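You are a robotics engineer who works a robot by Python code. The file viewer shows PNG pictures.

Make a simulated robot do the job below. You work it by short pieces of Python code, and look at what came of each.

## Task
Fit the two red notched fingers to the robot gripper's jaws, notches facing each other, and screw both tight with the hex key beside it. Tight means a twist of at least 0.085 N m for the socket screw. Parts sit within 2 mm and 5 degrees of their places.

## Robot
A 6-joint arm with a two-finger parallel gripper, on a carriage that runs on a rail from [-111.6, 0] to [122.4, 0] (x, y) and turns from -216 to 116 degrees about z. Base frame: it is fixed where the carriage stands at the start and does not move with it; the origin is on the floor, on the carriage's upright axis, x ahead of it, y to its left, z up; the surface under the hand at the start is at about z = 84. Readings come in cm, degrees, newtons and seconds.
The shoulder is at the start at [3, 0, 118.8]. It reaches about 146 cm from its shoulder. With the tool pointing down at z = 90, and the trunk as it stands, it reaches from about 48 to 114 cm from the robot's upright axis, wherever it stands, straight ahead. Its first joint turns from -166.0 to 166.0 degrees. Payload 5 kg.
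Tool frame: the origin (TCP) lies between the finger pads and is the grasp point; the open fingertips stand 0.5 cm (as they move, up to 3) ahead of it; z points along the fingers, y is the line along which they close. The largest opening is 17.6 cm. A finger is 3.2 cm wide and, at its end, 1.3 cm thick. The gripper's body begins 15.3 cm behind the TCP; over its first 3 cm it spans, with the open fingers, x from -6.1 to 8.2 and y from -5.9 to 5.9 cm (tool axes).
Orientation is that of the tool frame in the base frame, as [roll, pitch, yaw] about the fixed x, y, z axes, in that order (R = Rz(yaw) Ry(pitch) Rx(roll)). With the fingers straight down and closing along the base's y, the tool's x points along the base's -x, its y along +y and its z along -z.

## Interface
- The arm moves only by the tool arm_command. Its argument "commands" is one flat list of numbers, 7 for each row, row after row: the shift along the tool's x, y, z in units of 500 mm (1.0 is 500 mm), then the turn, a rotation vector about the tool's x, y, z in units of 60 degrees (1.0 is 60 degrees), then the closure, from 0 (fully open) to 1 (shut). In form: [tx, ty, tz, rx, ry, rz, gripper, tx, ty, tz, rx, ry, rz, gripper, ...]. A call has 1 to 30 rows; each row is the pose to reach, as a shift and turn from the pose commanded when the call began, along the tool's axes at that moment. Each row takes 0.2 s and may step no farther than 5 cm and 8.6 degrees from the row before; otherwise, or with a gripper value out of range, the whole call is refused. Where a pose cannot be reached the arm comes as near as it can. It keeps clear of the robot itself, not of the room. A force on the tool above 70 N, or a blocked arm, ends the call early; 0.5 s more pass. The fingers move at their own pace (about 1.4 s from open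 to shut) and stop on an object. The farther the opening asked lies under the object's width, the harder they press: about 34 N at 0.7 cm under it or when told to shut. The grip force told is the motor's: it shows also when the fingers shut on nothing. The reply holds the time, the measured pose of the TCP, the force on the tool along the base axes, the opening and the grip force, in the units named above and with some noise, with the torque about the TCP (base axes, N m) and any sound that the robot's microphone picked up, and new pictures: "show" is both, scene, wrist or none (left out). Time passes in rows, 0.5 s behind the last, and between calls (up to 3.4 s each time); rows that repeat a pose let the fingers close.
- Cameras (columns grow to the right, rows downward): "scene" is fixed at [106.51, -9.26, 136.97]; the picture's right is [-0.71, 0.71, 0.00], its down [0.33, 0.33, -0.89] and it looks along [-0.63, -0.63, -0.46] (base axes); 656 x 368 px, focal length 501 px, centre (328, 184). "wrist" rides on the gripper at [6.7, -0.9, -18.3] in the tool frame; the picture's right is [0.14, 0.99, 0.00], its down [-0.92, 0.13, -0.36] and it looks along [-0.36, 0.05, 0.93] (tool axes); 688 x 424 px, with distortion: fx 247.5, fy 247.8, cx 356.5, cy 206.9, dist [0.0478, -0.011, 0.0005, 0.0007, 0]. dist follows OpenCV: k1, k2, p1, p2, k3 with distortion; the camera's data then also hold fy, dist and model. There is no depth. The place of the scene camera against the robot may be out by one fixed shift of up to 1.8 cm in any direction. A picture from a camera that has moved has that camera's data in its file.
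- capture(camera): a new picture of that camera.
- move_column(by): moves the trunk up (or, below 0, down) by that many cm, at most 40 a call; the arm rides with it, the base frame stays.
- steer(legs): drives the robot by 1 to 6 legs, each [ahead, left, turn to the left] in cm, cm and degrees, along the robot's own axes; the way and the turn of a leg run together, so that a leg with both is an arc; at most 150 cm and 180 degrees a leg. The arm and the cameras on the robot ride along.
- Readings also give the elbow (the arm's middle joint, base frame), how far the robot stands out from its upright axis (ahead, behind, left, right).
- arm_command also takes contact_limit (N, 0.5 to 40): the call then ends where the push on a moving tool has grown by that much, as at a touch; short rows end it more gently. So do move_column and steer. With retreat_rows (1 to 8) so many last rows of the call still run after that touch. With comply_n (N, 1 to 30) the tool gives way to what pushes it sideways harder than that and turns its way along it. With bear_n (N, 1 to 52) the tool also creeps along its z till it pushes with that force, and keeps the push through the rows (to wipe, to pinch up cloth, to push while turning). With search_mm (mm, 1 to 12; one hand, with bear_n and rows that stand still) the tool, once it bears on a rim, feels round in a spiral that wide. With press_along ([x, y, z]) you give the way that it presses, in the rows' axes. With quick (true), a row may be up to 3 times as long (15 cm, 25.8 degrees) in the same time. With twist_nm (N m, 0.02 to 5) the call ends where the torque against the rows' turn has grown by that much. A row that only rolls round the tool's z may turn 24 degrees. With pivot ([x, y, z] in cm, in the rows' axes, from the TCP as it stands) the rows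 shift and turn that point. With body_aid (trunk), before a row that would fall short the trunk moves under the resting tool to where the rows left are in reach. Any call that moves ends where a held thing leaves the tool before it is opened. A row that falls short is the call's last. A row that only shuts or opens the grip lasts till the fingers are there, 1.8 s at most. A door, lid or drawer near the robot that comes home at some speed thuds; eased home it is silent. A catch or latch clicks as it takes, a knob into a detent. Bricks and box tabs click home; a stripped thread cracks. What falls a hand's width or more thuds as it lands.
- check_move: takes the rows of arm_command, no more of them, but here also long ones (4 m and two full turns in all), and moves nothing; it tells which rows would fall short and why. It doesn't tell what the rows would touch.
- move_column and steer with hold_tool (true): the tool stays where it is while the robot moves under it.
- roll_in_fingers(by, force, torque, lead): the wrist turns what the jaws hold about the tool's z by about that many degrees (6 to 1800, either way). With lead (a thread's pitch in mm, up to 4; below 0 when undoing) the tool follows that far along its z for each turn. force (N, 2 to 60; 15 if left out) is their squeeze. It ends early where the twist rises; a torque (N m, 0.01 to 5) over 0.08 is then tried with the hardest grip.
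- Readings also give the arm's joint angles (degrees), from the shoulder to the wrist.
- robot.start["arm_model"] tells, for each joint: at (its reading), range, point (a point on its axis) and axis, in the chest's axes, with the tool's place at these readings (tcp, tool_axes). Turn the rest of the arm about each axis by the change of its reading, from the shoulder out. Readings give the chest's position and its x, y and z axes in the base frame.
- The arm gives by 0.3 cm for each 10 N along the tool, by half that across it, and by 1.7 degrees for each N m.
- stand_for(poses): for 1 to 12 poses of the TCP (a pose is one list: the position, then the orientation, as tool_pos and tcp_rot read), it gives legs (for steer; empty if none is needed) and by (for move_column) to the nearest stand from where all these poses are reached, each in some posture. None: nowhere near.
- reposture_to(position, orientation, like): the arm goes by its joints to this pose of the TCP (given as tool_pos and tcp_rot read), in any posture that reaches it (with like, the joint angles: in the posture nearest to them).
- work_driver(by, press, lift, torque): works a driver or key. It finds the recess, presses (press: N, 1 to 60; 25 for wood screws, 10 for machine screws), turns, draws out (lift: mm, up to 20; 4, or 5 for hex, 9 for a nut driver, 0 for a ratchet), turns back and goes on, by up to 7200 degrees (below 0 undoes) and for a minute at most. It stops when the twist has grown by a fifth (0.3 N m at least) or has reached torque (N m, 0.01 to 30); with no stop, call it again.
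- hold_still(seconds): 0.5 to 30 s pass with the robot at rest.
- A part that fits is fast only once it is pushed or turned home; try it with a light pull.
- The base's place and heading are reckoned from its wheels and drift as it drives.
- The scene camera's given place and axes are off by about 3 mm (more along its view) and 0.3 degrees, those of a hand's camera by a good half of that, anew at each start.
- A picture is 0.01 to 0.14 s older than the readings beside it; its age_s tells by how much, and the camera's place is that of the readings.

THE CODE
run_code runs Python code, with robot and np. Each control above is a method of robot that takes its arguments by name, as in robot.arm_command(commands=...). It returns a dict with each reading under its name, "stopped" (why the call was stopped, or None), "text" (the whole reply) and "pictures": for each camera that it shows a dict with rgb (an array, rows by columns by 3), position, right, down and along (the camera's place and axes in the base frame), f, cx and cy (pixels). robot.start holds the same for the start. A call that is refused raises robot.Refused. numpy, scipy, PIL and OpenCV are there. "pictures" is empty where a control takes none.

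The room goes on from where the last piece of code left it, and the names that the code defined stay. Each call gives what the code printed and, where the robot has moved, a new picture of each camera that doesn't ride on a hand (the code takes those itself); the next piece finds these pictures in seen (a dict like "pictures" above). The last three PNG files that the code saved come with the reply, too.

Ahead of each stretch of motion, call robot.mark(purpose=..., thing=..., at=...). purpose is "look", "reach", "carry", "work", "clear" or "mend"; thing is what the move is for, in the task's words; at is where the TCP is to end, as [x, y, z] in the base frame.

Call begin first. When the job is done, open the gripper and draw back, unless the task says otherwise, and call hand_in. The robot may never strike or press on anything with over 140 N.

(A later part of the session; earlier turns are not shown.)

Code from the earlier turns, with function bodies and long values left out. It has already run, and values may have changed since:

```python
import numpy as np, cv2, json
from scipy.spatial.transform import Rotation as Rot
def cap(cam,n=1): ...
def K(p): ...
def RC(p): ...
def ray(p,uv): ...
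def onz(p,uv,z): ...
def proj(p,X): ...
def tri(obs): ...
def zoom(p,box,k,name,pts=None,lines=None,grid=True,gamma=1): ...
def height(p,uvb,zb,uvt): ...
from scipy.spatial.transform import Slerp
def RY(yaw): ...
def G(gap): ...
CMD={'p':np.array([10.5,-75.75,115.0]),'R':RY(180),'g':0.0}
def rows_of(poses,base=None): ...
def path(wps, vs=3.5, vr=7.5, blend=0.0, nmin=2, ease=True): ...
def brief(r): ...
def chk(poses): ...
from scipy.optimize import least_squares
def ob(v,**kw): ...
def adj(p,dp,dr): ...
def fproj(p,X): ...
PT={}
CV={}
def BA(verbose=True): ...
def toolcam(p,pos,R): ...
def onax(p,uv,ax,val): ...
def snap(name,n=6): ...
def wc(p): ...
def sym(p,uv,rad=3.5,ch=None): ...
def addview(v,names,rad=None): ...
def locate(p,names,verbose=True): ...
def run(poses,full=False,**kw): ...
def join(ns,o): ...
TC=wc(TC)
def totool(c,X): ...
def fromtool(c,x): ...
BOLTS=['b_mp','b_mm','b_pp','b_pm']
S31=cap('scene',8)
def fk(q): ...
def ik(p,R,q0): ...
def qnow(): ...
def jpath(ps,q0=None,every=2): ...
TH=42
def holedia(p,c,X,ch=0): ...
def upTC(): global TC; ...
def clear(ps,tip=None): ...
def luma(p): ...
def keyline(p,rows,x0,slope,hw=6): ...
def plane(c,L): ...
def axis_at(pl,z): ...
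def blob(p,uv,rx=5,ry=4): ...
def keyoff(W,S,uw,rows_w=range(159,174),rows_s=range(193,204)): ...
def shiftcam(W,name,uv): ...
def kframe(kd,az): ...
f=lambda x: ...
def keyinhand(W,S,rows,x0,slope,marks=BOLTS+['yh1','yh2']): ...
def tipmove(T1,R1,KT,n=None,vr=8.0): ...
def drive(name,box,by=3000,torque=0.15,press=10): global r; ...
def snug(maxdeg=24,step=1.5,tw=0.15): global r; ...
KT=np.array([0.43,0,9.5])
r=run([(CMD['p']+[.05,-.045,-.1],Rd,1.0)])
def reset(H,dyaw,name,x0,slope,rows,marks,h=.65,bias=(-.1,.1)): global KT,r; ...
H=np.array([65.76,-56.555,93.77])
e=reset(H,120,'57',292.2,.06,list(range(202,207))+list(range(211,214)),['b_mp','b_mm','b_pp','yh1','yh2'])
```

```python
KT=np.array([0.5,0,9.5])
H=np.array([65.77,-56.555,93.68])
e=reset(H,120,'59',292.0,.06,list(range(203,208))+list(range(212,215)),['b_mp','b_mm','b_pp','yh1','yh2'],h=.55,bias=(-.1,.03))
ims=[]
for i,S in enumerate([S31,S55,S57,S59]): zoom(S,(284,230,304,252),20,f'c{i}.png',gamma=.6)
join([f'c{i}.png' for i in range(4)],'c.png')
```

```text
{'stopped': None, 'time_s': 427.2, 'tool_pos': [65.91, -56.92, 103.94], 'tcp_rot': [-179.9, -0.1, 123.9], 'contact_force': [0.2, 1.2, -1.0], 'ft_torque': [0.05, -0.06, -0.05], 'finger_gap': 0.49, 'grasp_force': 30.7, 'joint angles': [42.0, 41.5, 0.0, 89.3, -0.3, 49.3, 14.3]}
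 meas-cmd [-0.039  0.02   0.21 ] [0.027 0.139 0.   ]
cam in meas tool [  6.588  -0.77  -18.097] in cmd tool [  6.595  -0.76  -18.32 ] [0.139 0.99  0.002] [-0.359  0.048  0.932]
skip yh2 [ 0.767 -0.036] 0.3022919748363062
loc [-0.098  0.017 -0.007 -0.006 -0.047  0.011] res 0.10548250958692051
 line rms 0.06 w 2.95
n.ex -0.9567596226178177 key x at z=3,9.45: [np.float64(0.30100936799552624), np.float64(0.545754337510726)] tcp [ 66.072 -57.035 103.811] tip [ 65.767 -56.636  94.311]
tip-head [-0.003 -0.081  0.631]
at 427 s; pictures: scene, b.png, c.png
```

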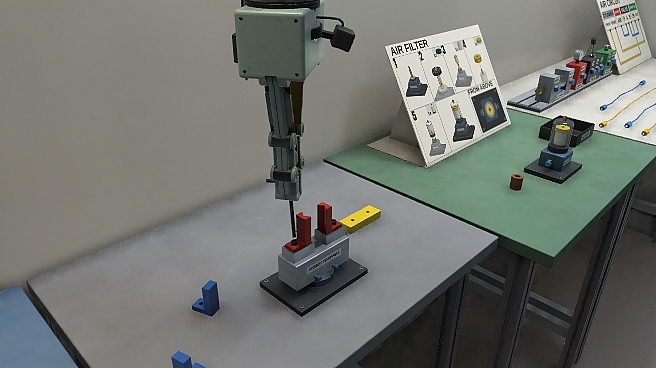

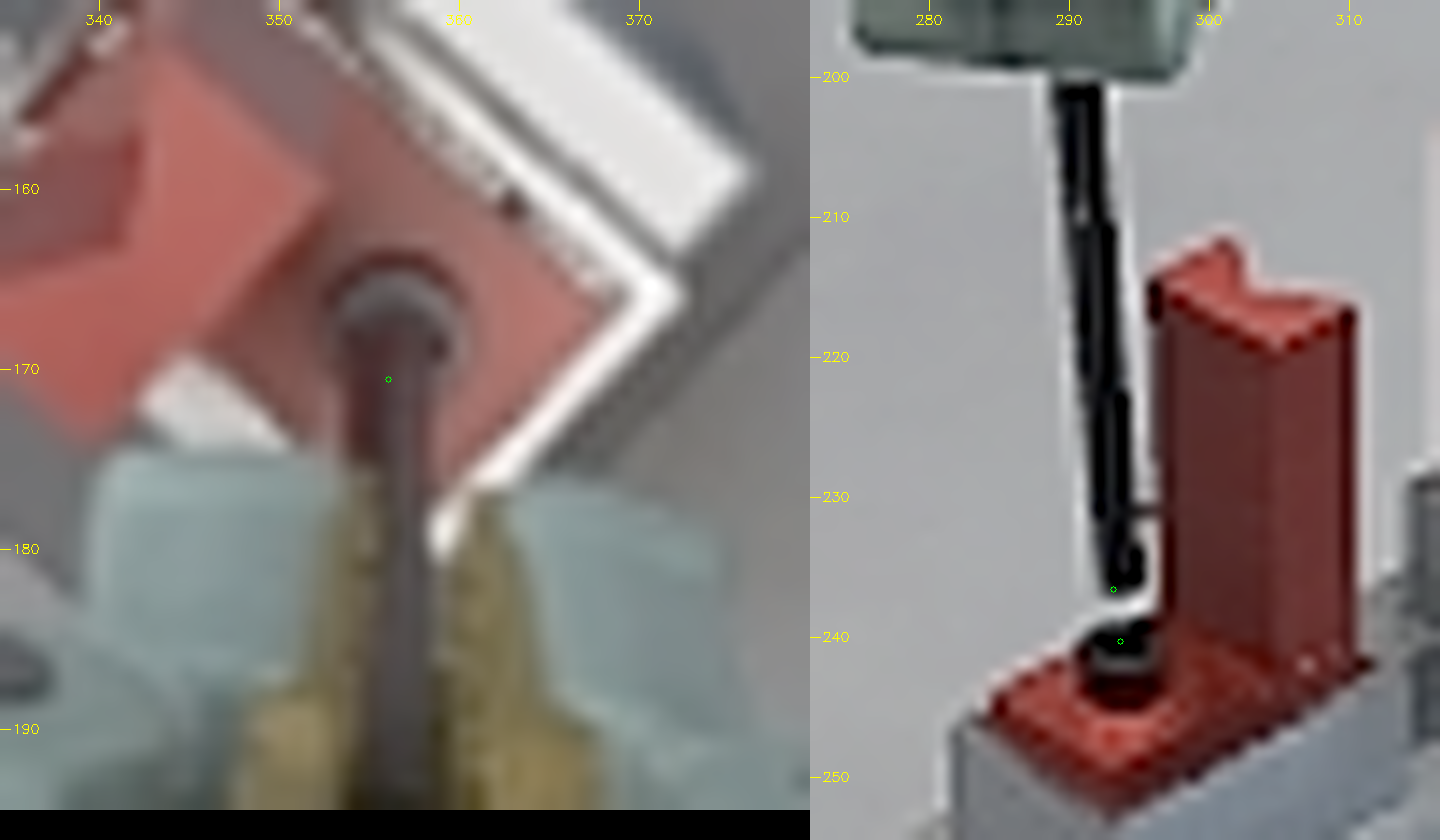

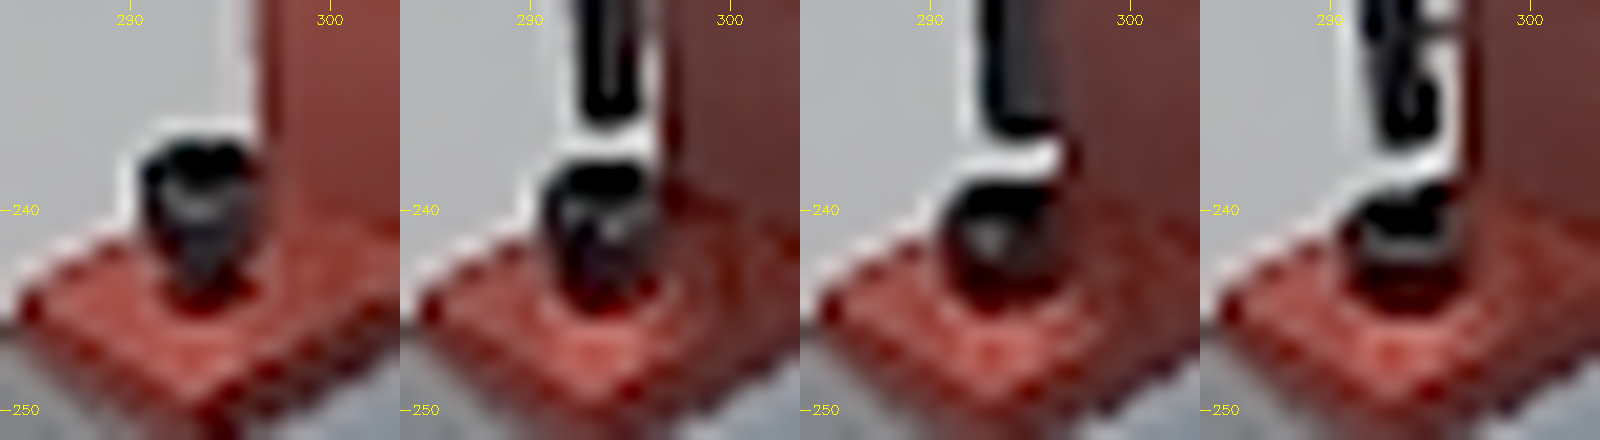

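```python
KT=np.array([0.55,0,9.5]);drive('60',(272,195,317,255),press=10)
```

```text
time_s: 460.3
tool_pos: [65.68, -56.62, 102.71]
tcp_rot: [179.8, 3.1, 113.4]
contact_force: [-0.1, 1.0, 0.1]
ft_torque: [0.01, -0.25, -0.03]
finger_gap: 0.49
grasp_force: 30.9
joint angles: [41.6, 40.5, 0.0, 93.2, -1.8, 43.3, 26.2]
turned: 127.0
stopped: the twist has grown
stopped: the twist has grown
cam in meas tool [  6.676  -0.852 -18.261] in cmd tool [  6.676  -0.852 -18.261] [0.138 0.99  0.   ] [-0.361  0.05   0.931]
at 460 s; pictures: scene, a.png
```

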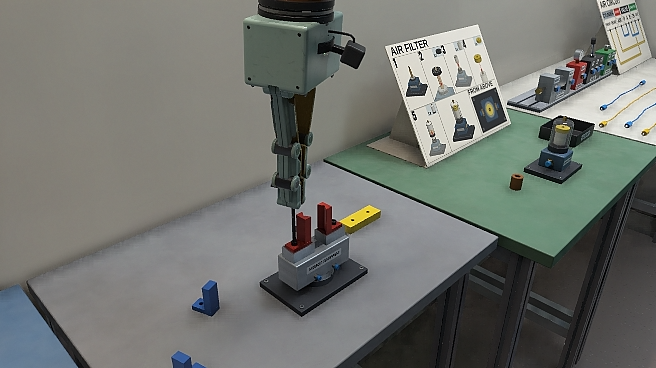

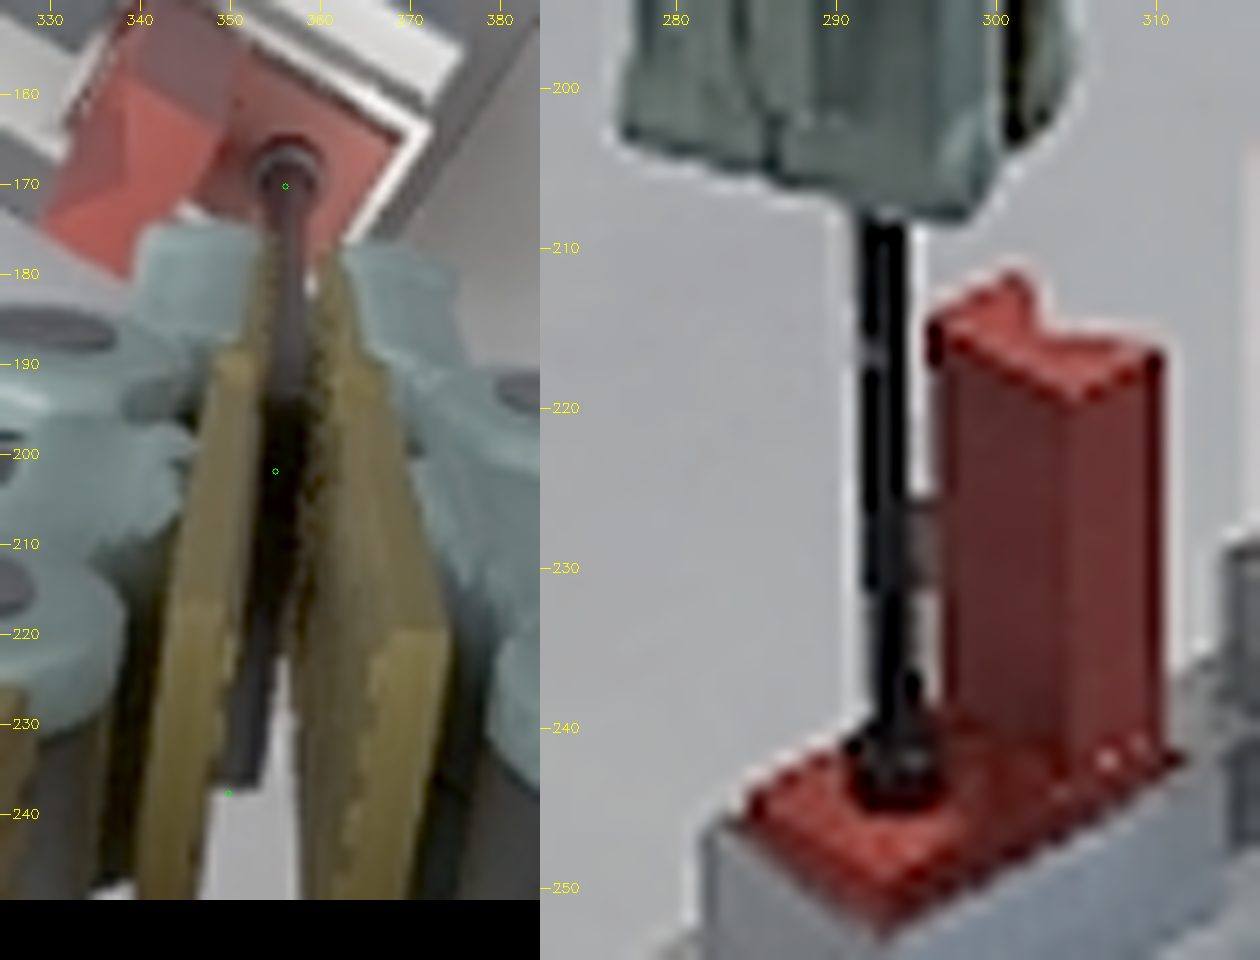

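```python
snug()
```

```text
time_s: 462.3
tool_pos: [65.71, -56.57, 102.71]
tcp_rot: [-179.7, 3.6, 104.2]
contact_force: [0.2, -0.1, 1.1]
ft_torque: [0.01, 0.02, 0.05]
finger_gap: 0.49
grasp_force: 30.1
joint angles: [41.2, 40.6, 0.0, 93.1, -3.3, 43.6, 36.8]
joints allow a turn about the tool's z of: [130.0, -210.0]
stopped in row 8: the torque grew by the amount asked; the commanded pose is now the measured one
turned [-0.635  0.312 -9.229]
at 462 s; pictures: scene
```

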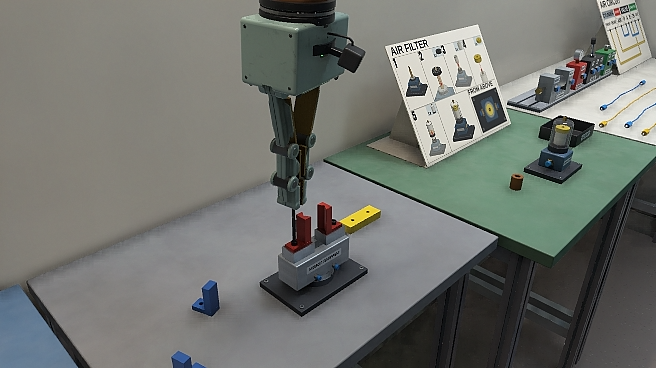

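```python
robot.mark(purpose='carry',thing='hex key',at=list(map(float,PT['yh1']+[0,0,8.6])))
T=CMD['p']+CMD['R'].apply(KT);R1=Rot.from_euler('z',3,degrees=True)*CMD['R'];p1=T-R1.apply(KT)
r=run([(p1+[0,0,d],R1,1.0) for d in(.03,.3,.8,1.6)],contact_limit=12)
snap('W61');S61=cap('scene',8)
c=keyinhand(W61,S61,list(range(200,206))+list(range(210,214)),292.8,.03,['b_mp','b_mm','b_pp','yh1','yh2'])
zoom(W61,(335,150,380,195),18,'b1.png',gamma=.6,pts=fproj(TC,[KT]));zoom(S61,(272,190,350,255),13,'b2.png',gamma=.7,pts=fproj(CV['S'],[fromtool(c,KT)]));join(['b1.png','b2.png'],'b.png')
```

```text
{'stopped': None, 'time_s': 463.7, 'tool_pos': [65.74, -56.47, 104.15], 'tcp_rot': [-179.8, 3.5, 106.8], 'contact_force': [0.3, 0.1, -0.7], 'ft_torque': [-0.03, 0.04, 0.0], 'finger_gap': 0.49, 'grasp_force': 30.3, 'joint angles': [41.1, 39.8, 0.0, 92.5, -3.0, 44.9, 34.1]}
 meas-cmd [ 0.033  0.098 -0.16 ] [ 0.125 -0.066 -0.394]
cam in meas tool [  6.605  -0.787 -18.265] in cmd tool [  6.672  -0.703 -18.121] [ 0.132  0.991 -0.001] [-0.358  0.048  0.933]
loc [-0.016  0.084 -0.017 -0.019 -0.069  0.003] res 0.17815127025590982
 line rms 0.12 w 3.14
n.ex -0.8295446371682443 key x at z=3,9.45: [np.float64(0.2813525970292132), np.float64(0.8967978513454448)] tcp [ 65.919 -56.611 104.223] tip [ 65.878 -56.66   94.707]
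at 464 s; pictures: scene, b.png
```

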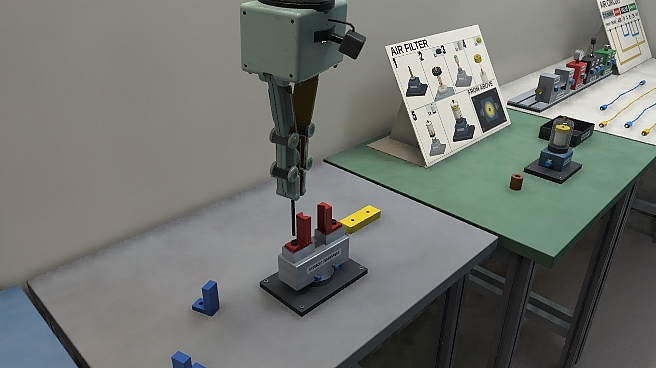

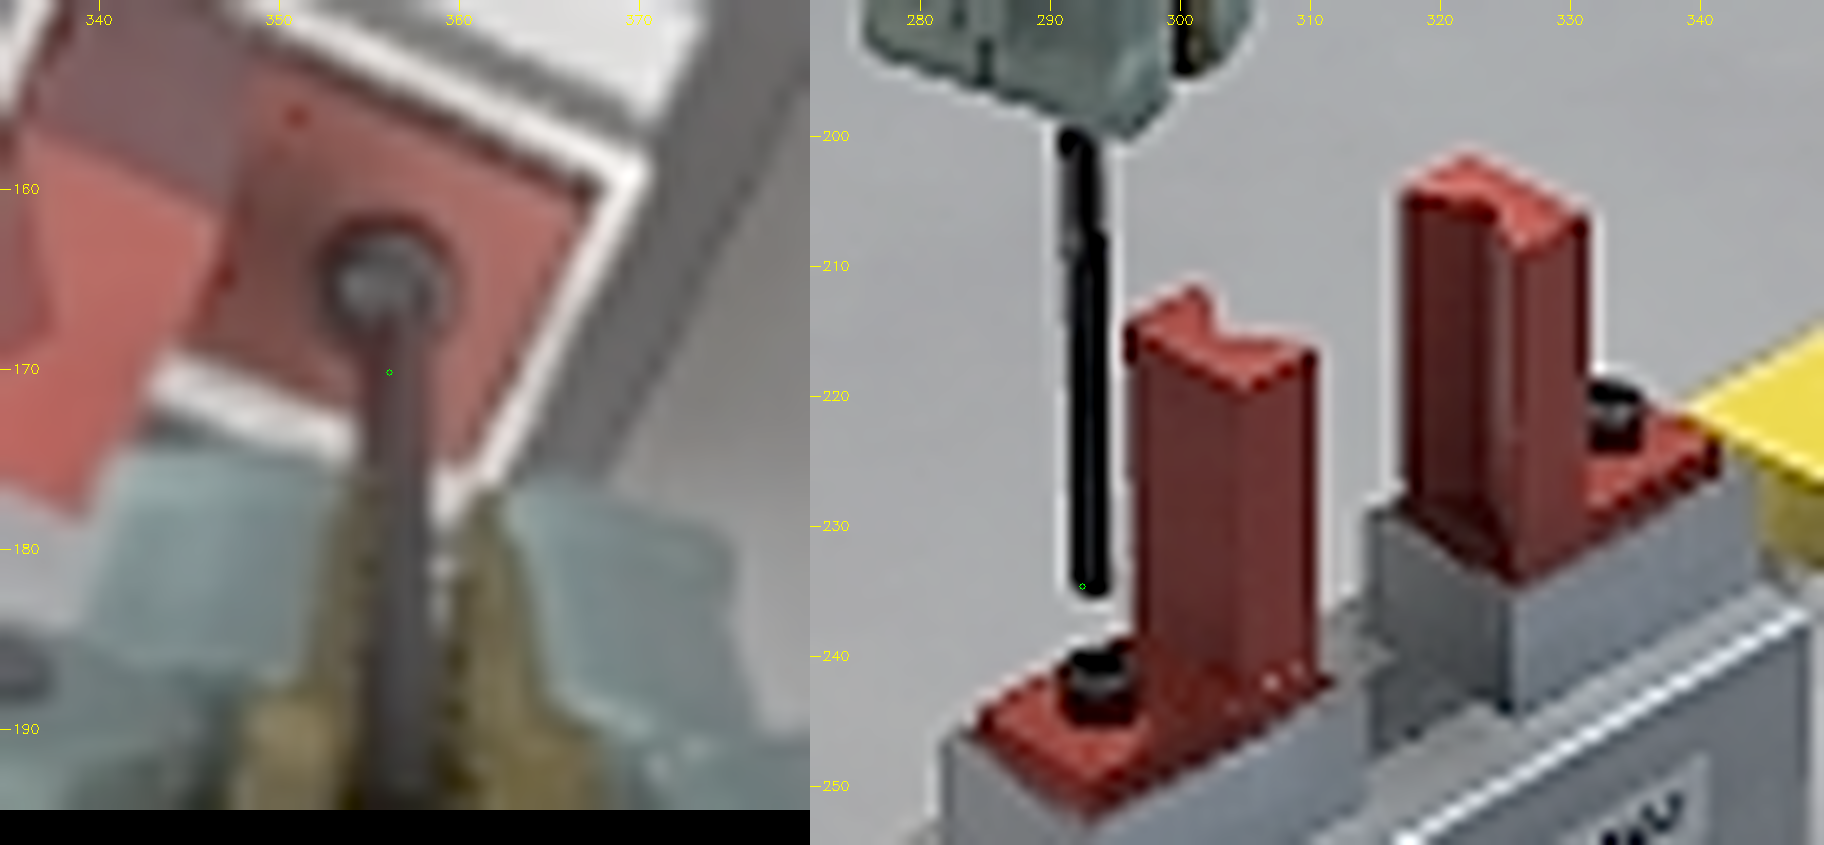

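```python
c=keyinhand(W61,S61,list(range(210,233)),293,.005,['b_mp','b_mm','b_pp','yh1','yh2'])
KT=np.array([0.66,0,9.52]);LEAN=3.0
Ry=Rot.from_euler('xyz',[180,LEAN,73],degrees=True)
pY=PT['yh1']-Ry.apply(KT)-[.1,-.1,0]
sl=Slerp([0,1],Rot.concatenate([CMD['R'],Ry]))
ps=path([((66,-60.5,105.5),sl(.1),1.0),((58,-63,104.5),sl(.4),1.0),(pY+[1.5,0,4],Ry,1.0),(pY+[0,0,1.5],Ry,1.0)],vs=2.6,blend=.9)+[(pY+[0,0,1.1],Ry,1.0),(pY+[0,0,.9],Ry,1.0)]
print(np.round([p+R.apply(KT) for p,R,g in ps],1))
r=run(ps)
snap('W62');S62=cap('scene',8);MY=BOLTS+['yh2']
c=keyinhand(W62,S62,list(range(184,203)),368,-.045,MY);print(fromtool(c,KT)-PT['yh1'])
zoom(W62,(335,150,380,195),18,'b1.png',gamma=.9,pts=fproj(TC,[KT]));zoom(S62,(340,170,390,225),14,'b2.png',gamma=.7,pts=fproj(CV['S'],[fromtool(c,KT)]));join(['b1.png','b2.png'],'b.png')
zoom(W62,(430,0,688,150),6,'a.png',gamma=.7)
```

```text
loc [-0.016  0.084 -0.017 -0.019 -0.069  0.003] res 0.17815127025590982
 line rms 0.13 w 2.67
n.ex -0.8494157652572901 key x at z=3,9.45: [np.float64(0.4095750390394557), np.float64(0.6254315541677723)] tcp [ 65.919 -56.611 104.223] tip [ 65.878 -56.66   94.707]
[[ 65.7 -57.3  95. ]
 [ 65.7 -58.9  95.5]
 [ 64.8 -60.5  95.7]
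 [ 62.8 -61.4  95.6]
 [ 60.5 -62.1  95.3]
 [ 58.1 -62.7  94.9]
 [ 55.8 -62.9  94.2]
 [ 53.5 -62.9  93.4]
 [ 51.2 -63.   92.6]
 [ 48.9 -63.   91.8]
 [ 46.6 -63.   91. ]
 [ 44.3 -63.   90.2]
 [ 42.3 -63.   89. ]
 [ 41.2 -63.   87.8]
 [ 40.8 -63.   87.1]
 [ 40.8 -63.   86.7]
 [ 40.8 -63.   86.5]]
{'stopped': None, 'time_s': 467.4, 'tool_pos': [40.63, -63.13, 95.97], 'tcp_rot': [-179.7, 3.1, 73.0], 'contact_force': [0.8, -0.2, -0.2], 'ft_torque': [0.0, -0.01, 0.01], 'finger_gap': 0.49, 'grasp_force': 30.5, 'joint angles': [58.0, 38.4, 0.0, 109.9, -5.0, 30.0, 53.1]}
 meas-cmd [-0.104  0.044 -0.055] [-0.008  0.316 -0.016]
cam in meas tool [  6.734  -0.823 -18.307] in cmd tool [  6.781  -0.84  -18.245] [0.139 0.99  0.005] [-0.36   0.046  0.932]
skip b_pm [ 1.063 -1.003] 0.34269531010555193
loc [ 0.035  0.081  0.079 -0.065 -0.002 -0.067] res 0.13865797838252547
 line rms 0.06 w 2.43
n.ex -0.5531186743492239 key x at z=3,9.45: [np.float64(0.34383157720326973), np.float64(0.6786885296397275)] tcp [ 40.775 -63.252  95.984] tip [ 40.764 -63.104  86.442]
[-0.118  0.016  0.859]
at 467 s; pictures: scene, b.png, a.png
```

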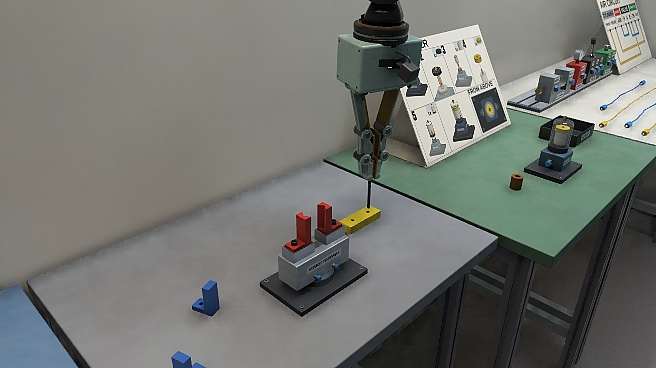

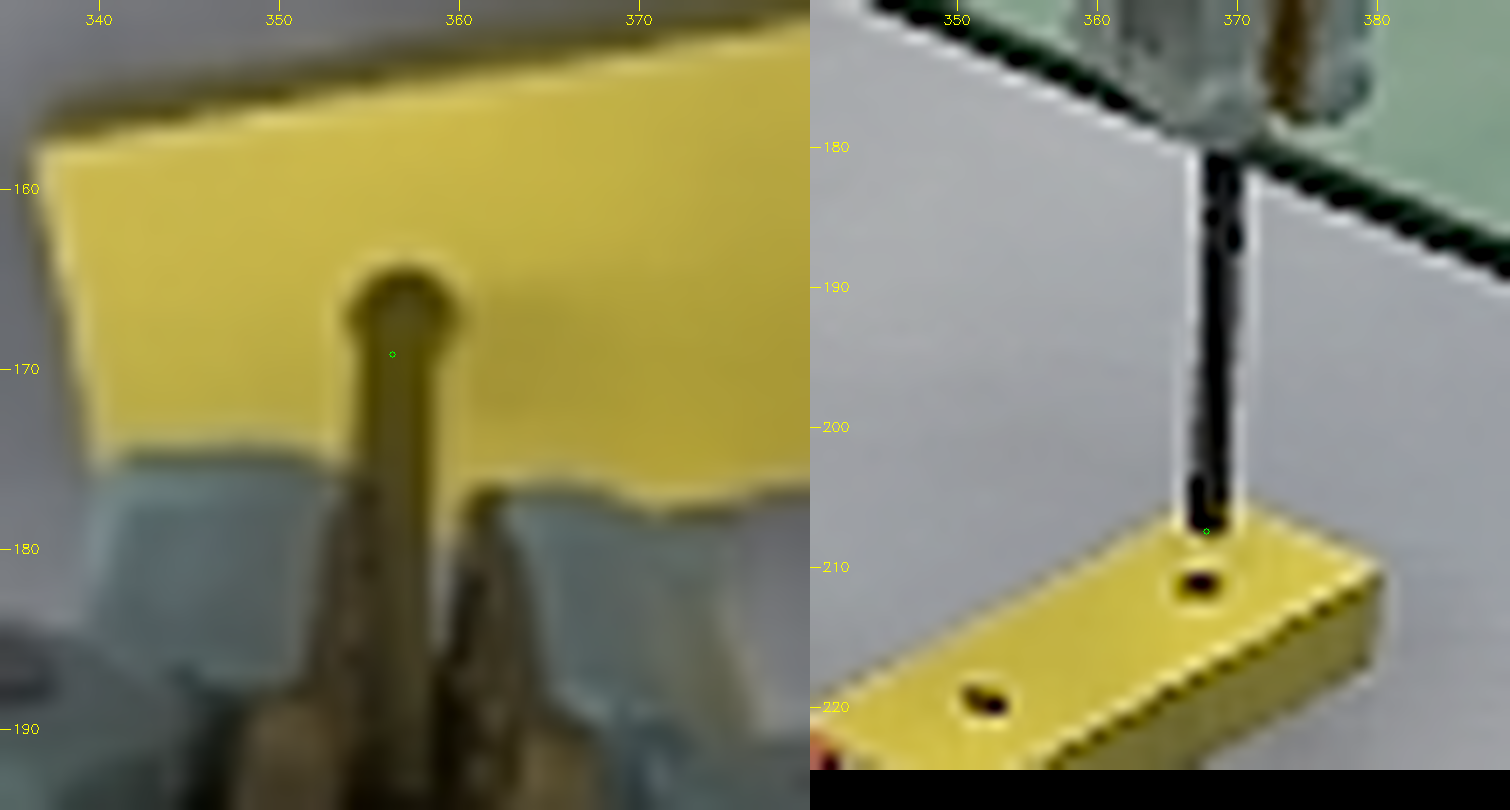

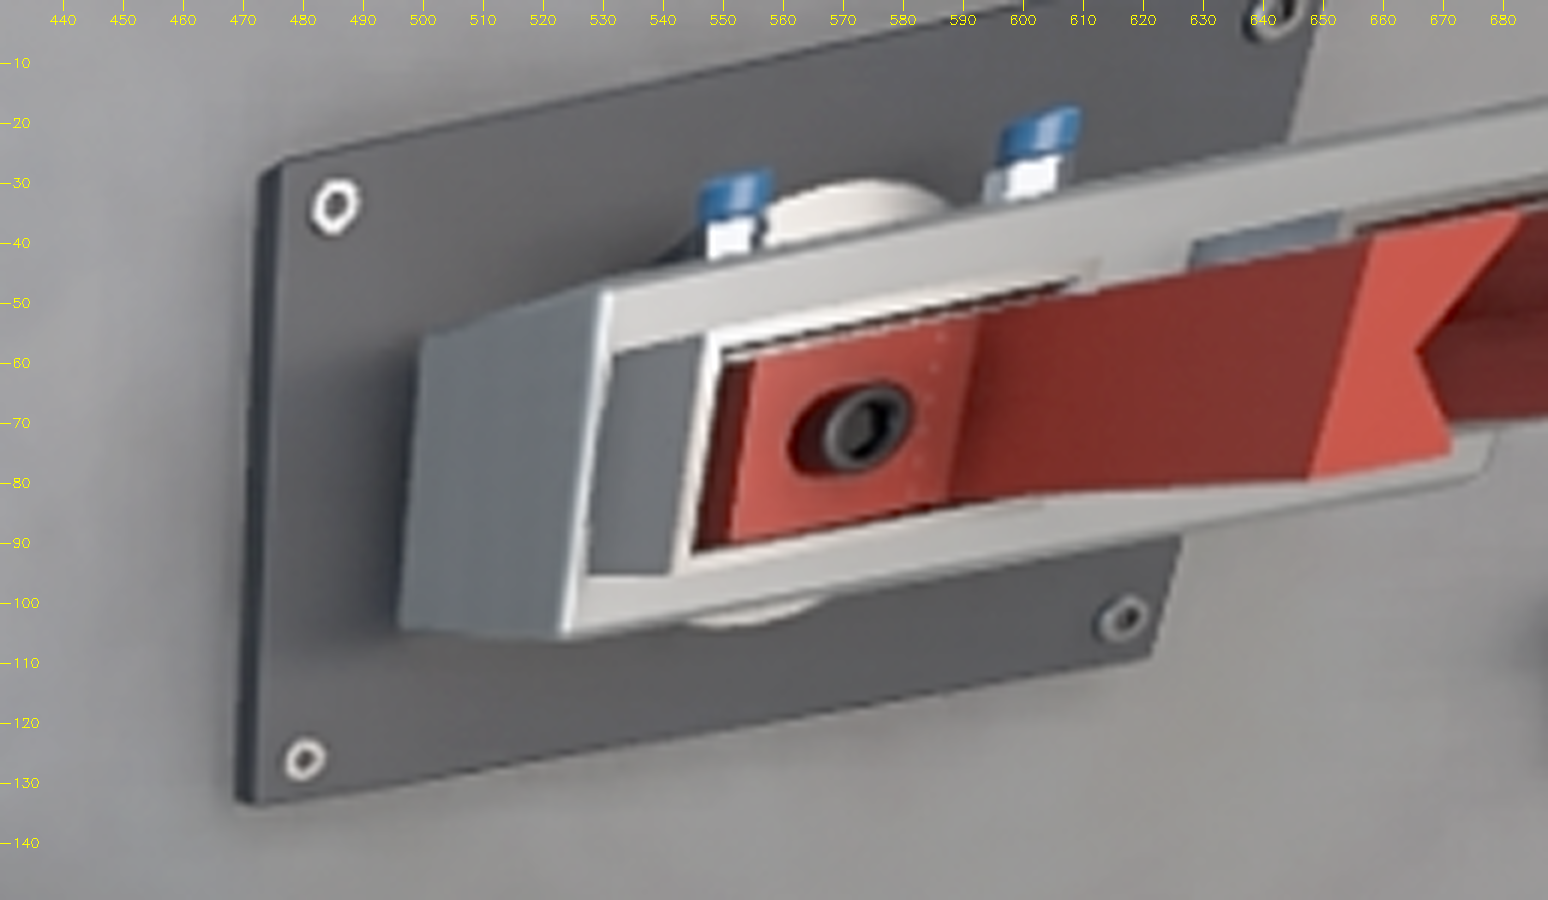

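```python
p0=CMD['p'].copy();d=np.array([.05,-.028,-.62])
r=run([(p0+d*f,Ry,1.0) for f in(.4,.75,1)])
snap('W63');c=locate(W63,MY);e=fromtool(c,KT)-PT['yh1'];print(e)
zoom(W63,(335,150,380,195),18,'b.png',gamma=.9,pts=fproj(TC,[KT]))
```

```text
{'stopped': None, 'time_s': 468.4, 'tool_pos': [40.82, -63.1, 95.28], 'tcp_rot': [-179.6, 3.0, 73.1], 'contact_force': [0.3, -0.3, -0.7], 'ft_torque': [-0.01, 0.03, 0.02], 'finger_gap': 0.49, 'grasp_force': 30.7, 'joint angles': [58.0, 38.9, 0.0, 109.9, -5.0, 29.5, 53.3]}
 meas-cmd [ 0.036  0.102 -0.125] [0.116 0.382 0.079]
cam in meas tool [  6.757  -0.87  -18.323] in cmd tool [  6.87   -0.752 -18.209] [0.14  0.99  0.003] [-0.358  0.048  0.933]
skip b_mp [-0.777 -3.028] 0.5715211148464402
skip b_pm [2.767 0.283] 0.7724072624229916
loc [-0.046  0.159  0.111 -0.064 -0.046 -0.032] res 0.10143171023543118
[0.019 0.03  0.184]
at 468 s; pictures: scene, b.png
```

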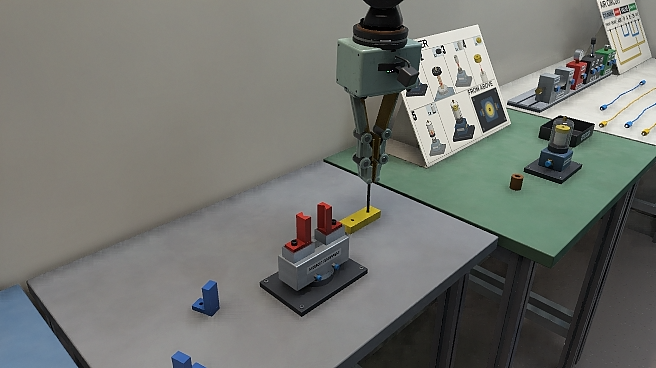

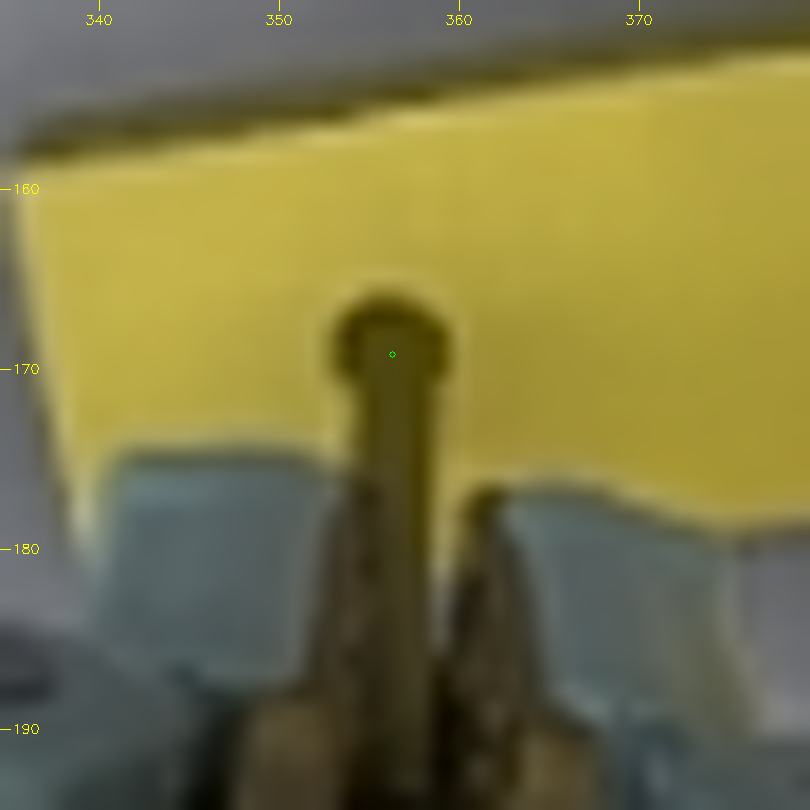

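```python
p0=CMD['p']+[.005,-.008,0]
r=run([(p0+[0,0,-d],Ry,1.0) for d in(.12,.26,.42,.6,.78,.92,1.04,1.16,1.28,1.4,1.52)],contact_limit=3)
snap('W64');c=locate(W64,MY);e=fromtool(c,KT)-PT['yh1'];print(e)
```

```text
time_s: 470.8
tool_pos: [40.95, -63.24, 94.29]
tcp_rot: [-179.9, 2.7, 72.6]
contact_force: [-0.4, -0.8, 0.0]
ft_torque: [-0.11, 0.02, -0.03]
finger_gap: 0.49
grasp_force: 30.1
joint angles: [58.1, 39.7, 0.0, 110.1, -4.5, 28.5, 53.2]
joints allow a turn about the tool's z of: [120.0, -220.0]
stopped in row 9: the force on the tool changed by as much as was asked; the commanded pose now lies on the row's line, as far along as the tool got
 meas-cmd [ 0.161 -0.03   0.   ] [ 0.316  0.007 -0.405]
cam in meas tool [  6.685  -1.113 -18.113] in cmd tool [  6.616  -0.866 -18.151] [ 0.131  0.991 -0.001] [-0.356  0.048  0.933]
skip b_pm [-0.513 -0.38 ] 0.4192342826423469
loc [ 0.081  0.032 -0.023 -0.001  0.031 -0.028] res 0.13139572405157196
[ 0.05   0.005 -0.919]
at 471 s; pictures: scene
```

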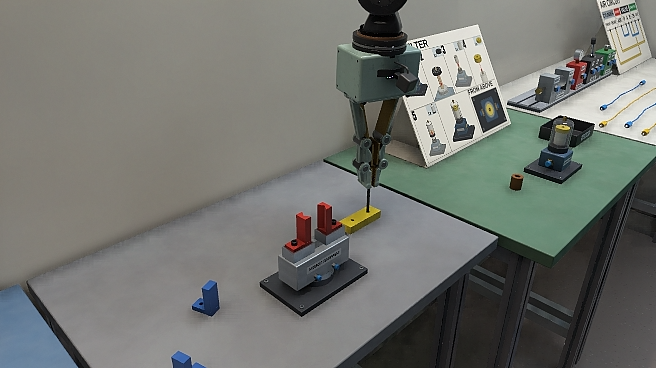

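```python
p=CMD['p'].copy()
robot.mark(purpose='clear',thing='hex key',at=list(map(float,p+[0,0,4.2])))
r=run([(p,Ry,G(1.3)),(p,Ry,G(3.2))])
snap('W65');zoom(W65,(320,140,400,270),8,'a1.png',gamma=.8)
r=run([(p+[0,0,d],Ry,G(3.2)) for d in(.8,2.5,4.2)])
snap('W66');S66=cap('scene',8);c66=locate(W66,MY)
zoom(W66,(320,140,400,270),8,'a2.png',gamma=.8);zoom(S66,(340,150,390,225),14,'a3.png',gamma=.8);join(['a1.png','a2.png','a3.png'],'a.png')
```

```text
{'stopped': None, 'time_s': 471.9, 'tool_pos': [40.86, -63.19, 94.28], 'tcp_rot': [-179.9, 3.0, 72.7], 'contact_force': [-0.1, -0.1, -0.6], 'ft_torque': [0.0, -0.03, 0.0], 'finger_gap': 3.18, 'grasp_force': 0.0, 'joint angles': [58.0, 39.6, 0.0, 110.2, -4.9, 28.3, 53.7]}
 meas-cmd [ 0.071  0.02  -0.01 ] [ 0.029  0.095 -0.305]
cam in meas tool [  6.823  -0.849 -18.251] in cmd tool [  6.867  -0.715 -18.244] [0.133 0.991 0.001] [-0.359  0.047  0.932]
{'stopped': None, 'time_s': 473.0, 'tool_pos': [40.61, -63.15, 98.45], 'tcp_rot': [180.0, 3.0, 72.7], 'contact_force': [-0.5, -0.4, -0.8], 'ft_torque': [0.01, 0.02, -0.03], 'finger_gap': 3.18, 'grasp_force': 0.0, 'joint angles': [58.1, 36.6, 0.0, 109.3, -4.3, 32.1, 52.9]}
 meas-cmd [-0.179  0.06  -0.04 ] [ 0.   0.  -0.3]
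cam in meas tool [  6.623  -0.691 -18.202] in cmd tool [  6.634  -0.841 -18.162] [0.132 0.991 0.001] [-0.36   0.047  0.932]
skip b_pm [-0.069 -0.617] 0.3691201202812075
loc [ 0.026  0.054  0.003 -0.012  0.003  0.007] res 0.09617473892092221
at 473 s; pictures: scene, a.png
```

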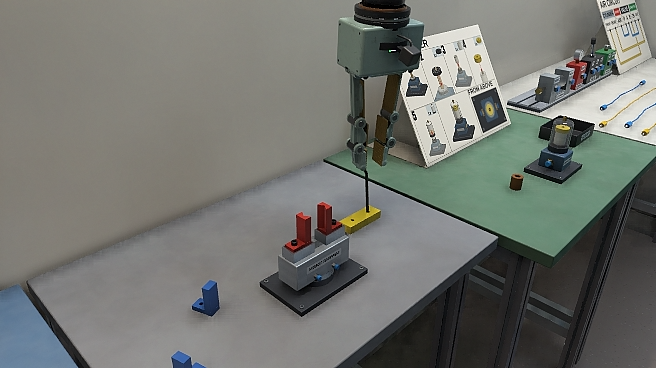

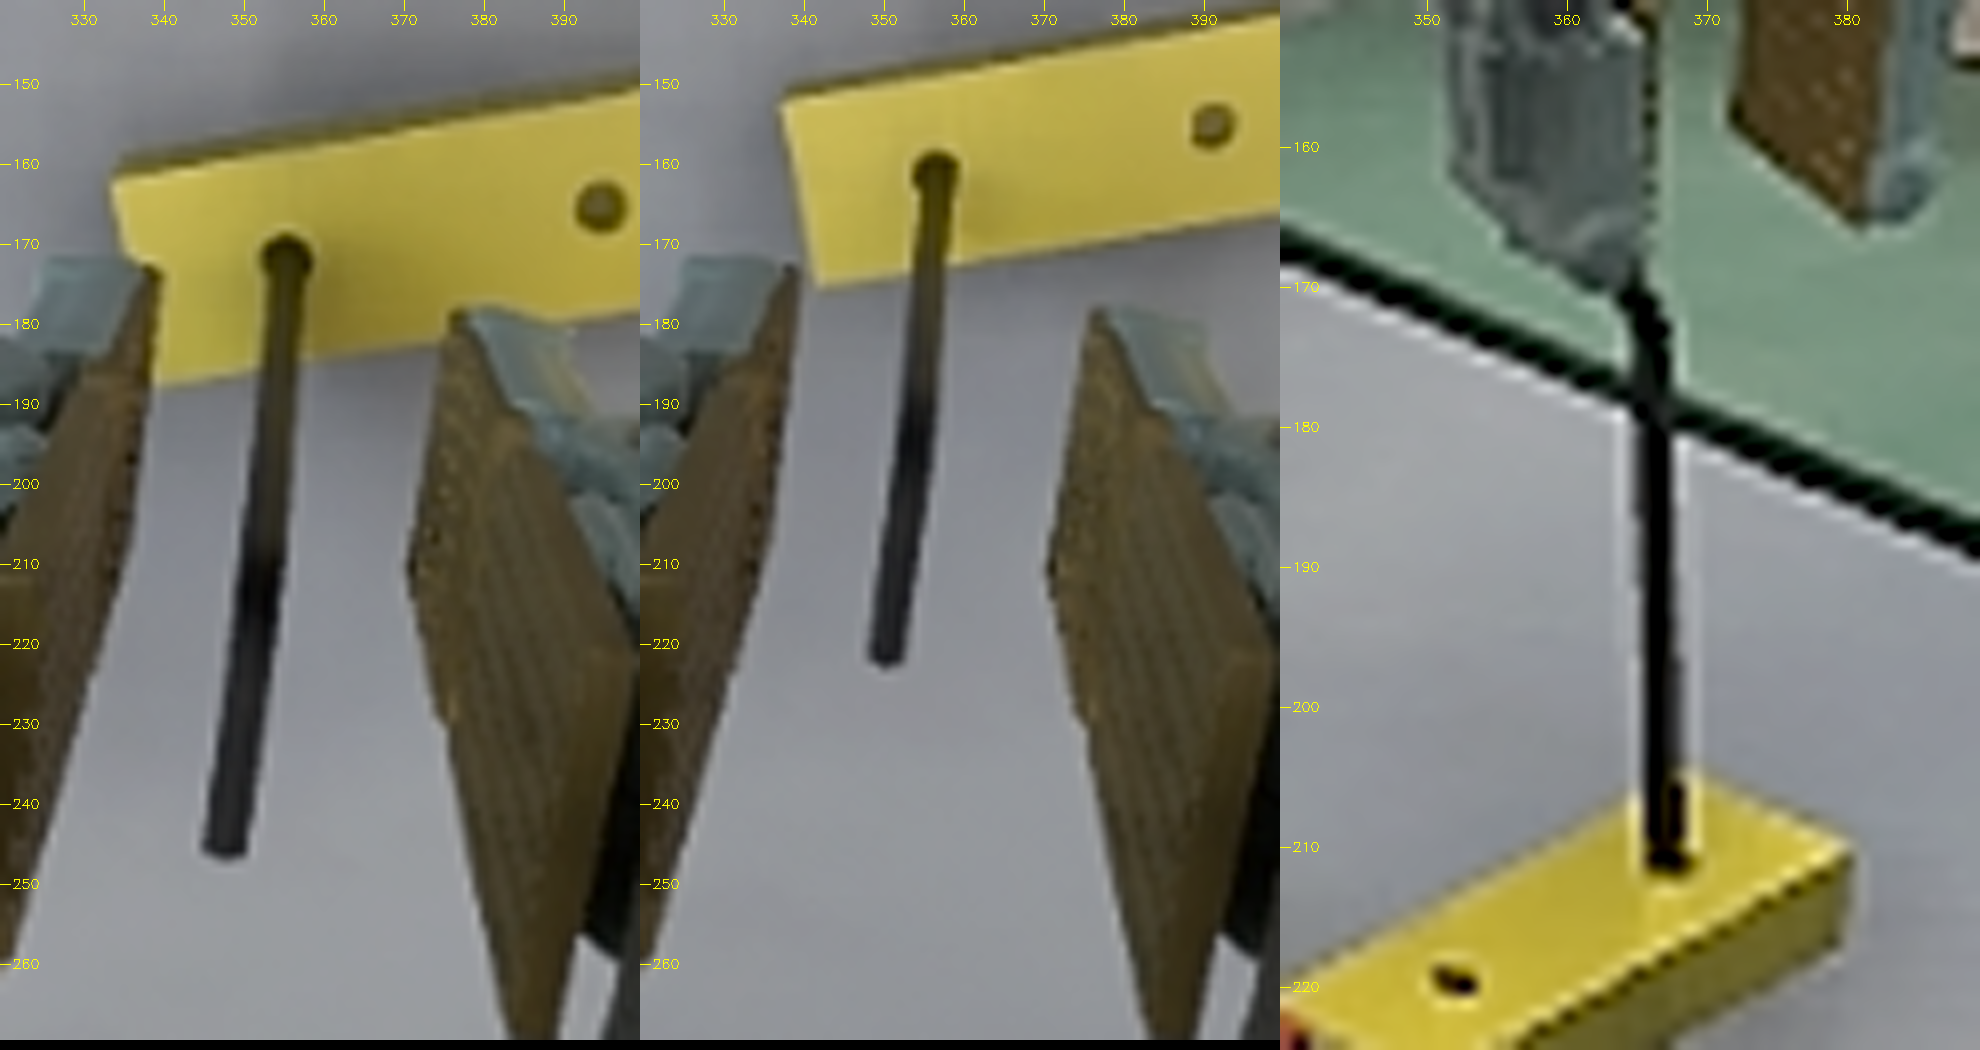

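```python
c65=locate(W65,MY)
Ls=keyline(S66,list(range(183,204)),366.2,.03,3);Lw=keyline(W65,list(range(190,208)),354.1,-.09)
pls=[plane(CV['S'],Ls),plane(c65,Lw)];a=PT['yh1']+[-.02,-.06,0]
def kfit(x):
    k=np.array([x[0],x[1],1]);k/=np.linalg.norm(k);s_=kframe(k,x[2]);E=a+8.35*k+3.35*s_
    return np.r_[fproj(c66,E)[0]-[350.2,222.4],fproj(c65,E)[0]-[347.7,246.3],[5*(n@(a+k*t)-d) for n,d in pls for t in(3.5,6.5)]]
s=least_squares(kfit,[-.05,-.13,-107]);print(s.x,s.fun)
kd=np.array([s.x[0],s.x[1],1]);kd/=np.linalg.norm(kd);sd=kframe(kd,s.x[2]);Kc=a+8.35*kd
ct,st=np.cos(np.radians(TH)),np.sin(np.radians(TH))
Rj=Rot.align_vectors([-kd,sd],[[ct,0,st],[0,1,0]])[0];print(Rj.as_euler('xyz',degrees=True))
ktip2=np.array([2.98,0,6.23]);Tk=a-0.85*kd
pj=Tk-Rj.apply(ktip2)-[.03,-.08,0];print(pj)
sl=Slerp([0,1],Rot.concatenate([Ry,Rj]));pre=pj+Rj.apply([0,0,-2.6])
ps=path([((45,-65.2,98.8),sl(.55),G(2.8)),(pj+Rj.apply([0,0,-4.2]),sl(.97),G(2.4)),(pre,Rj,G(2.4))],vs=1.2,vr=6.5,blend=1.5)
KP=np.r_[[a+kd*t for t in np.linspace(0,8.3,20)],[Kc+sd*t for t in np.linspace(0,3.4,10)]]
for p_,R_,g_ in ps:
    h=(1-g_)*8.8;F=p_+R_.apply([[x,s_*y,z] for x in(-1.6,0,1.6) for y in(h,h+1.3) for s_ in(-1,1) for z in(3,1,-1)])
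    print(round(np.linalg.norm(F[:,None]-KP[None],axis=2).min(),1),end='; ')
clear(ps[-6:]+[(pj,Rj,1)]);jpath(ps+[(pj,Rj,1)],every=4);chk(ps+[(pj,Rj,1)])
```

```text
skip b_pm [ 1.652 -1.498] 0.5691851705376095
loc [-0.011  0.082  0.066 -0.033 -0.032 -0.021] res 0.12749101814688402
 line rms 0.07 w 2.47
 line rms 0.06 w 5.33
[  -0.057   -0.159 -105.632] [ 0.103  0.234 -0.064 -0.434  0.287  0.325  0.272  0.257]
[-166.017   46.461   -5.287]
[ 43.06 -64.68  91.07]
2.4; 2.4; 2.4; 2.4; 2.5; 2.7; 2.9; 3.2; 3.3; 3.1; 2.8; 2.4; 2.2; 2.3; 2.3; 2.3; 1.9; 1.7; [[  6.4  93.8 -77.9]
 [  5.8  93.  -79.2]
 [  5.6  92.2 -80.4]
 [  5.7  91.5 -81.8]
 [  5.8  90.9 -82.2]
 [  5.9  90.7 -82.3]
 [  5.2  89.  -81.5]]
0 [ 41.  -63.3  98.5] [ 58.  37. 109.  -6.  33.  56.]
4 [ 42.8 -64.2  98.6] [ 52.  41. 101. -20.  46.  91.]
8 [ 44.7 -65.1  98.5] [ 49.  48.  88. -23.  65. 115.]
12 [ 45.5 -65.6  95.9] [ 48.  58.  75. -21.  83. 134.]
16 [ 45.1 -65.6  93.1] [ 49.  65.  66. -19.  94. 147.]
18 [ 43.1 -64.7  91.1] [ 50.  64.  69. -19.  91. 149.]
every row is in reach
at 473 s; pictures: scene
```

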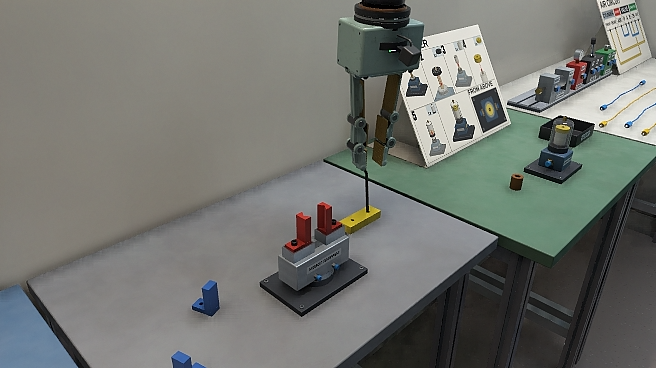

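```python
robot.mark(purpose='reach',thing='hex key',at=list(map(float,pj)))
r=run(ps)
snap('W67');S67=cap('scene',8)
def keyrel(W,S,rows_s):
    c=shiftcam(W,'yh2',blob(W,fproj(wc(W),PT['yh2'])[0],7,5))
    return c
c=keyrel(W67,S67,None);print(c['position']-wc(W67)['position'])
U=fproj(c,[a+kd*2,a+kd*7]);rows=[y for y in range(int(U[0,1]),int(U[1,1]))]
zoom(W67,(320,140,400,270),8,'a1.png',gamma=.8,pts=fproj(c,[a,a+4*kd,Kc]));zoom(S67,(335,150,395,225),14,'a2.png',gamma=.8,pts=fproj(CV['S'],[fromtool(c,[x,-1.2-1.2,2.75]) for x in(-1.6,1.6)]+[Kc+3.35*sd]));join(['a1.png','a2.png'],'a.png')
zoom(W67,(0,0,688,424),2,'w.png')
print(totool(c,Tk),totool(c,a+4.7*kd),totool(c,Kc))
```

```text
{'stopped': None, 'time_s': 477.1, 'tool_pos': [44.74, -65.34, 92.97], 'tcp_rot': [-165.9, 46.4, -5.4], 'contact_force': [0.5, 0.2, -0.2], 'ft_torque': [0.02, -0.08, -0.01], 'finger_gap': 2.56, 'grasp_force': 0.1, 'joint angles': [49.7, 64.9, 0.0, 65.7, -18.4, 94.4, 148.1]}
 meas-cmd [-0.083  0.134  0.162] [ 0.074 -0.069 -0.198]
cam in meas tool [  6.892  -0.708 -18.289] in cmd tool [  6.685  -0.77  -18.311] [0.138 0.99  0.005] [-0.357  0.045  0.933]
[ 0.003  0.004 -0.001]
[2.995 0.054 8.838] [-1.124  0.036  5.117] [-3.832  0.024  2.67 ]
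at 477 s; pictures: scene, a.png, w.png
```

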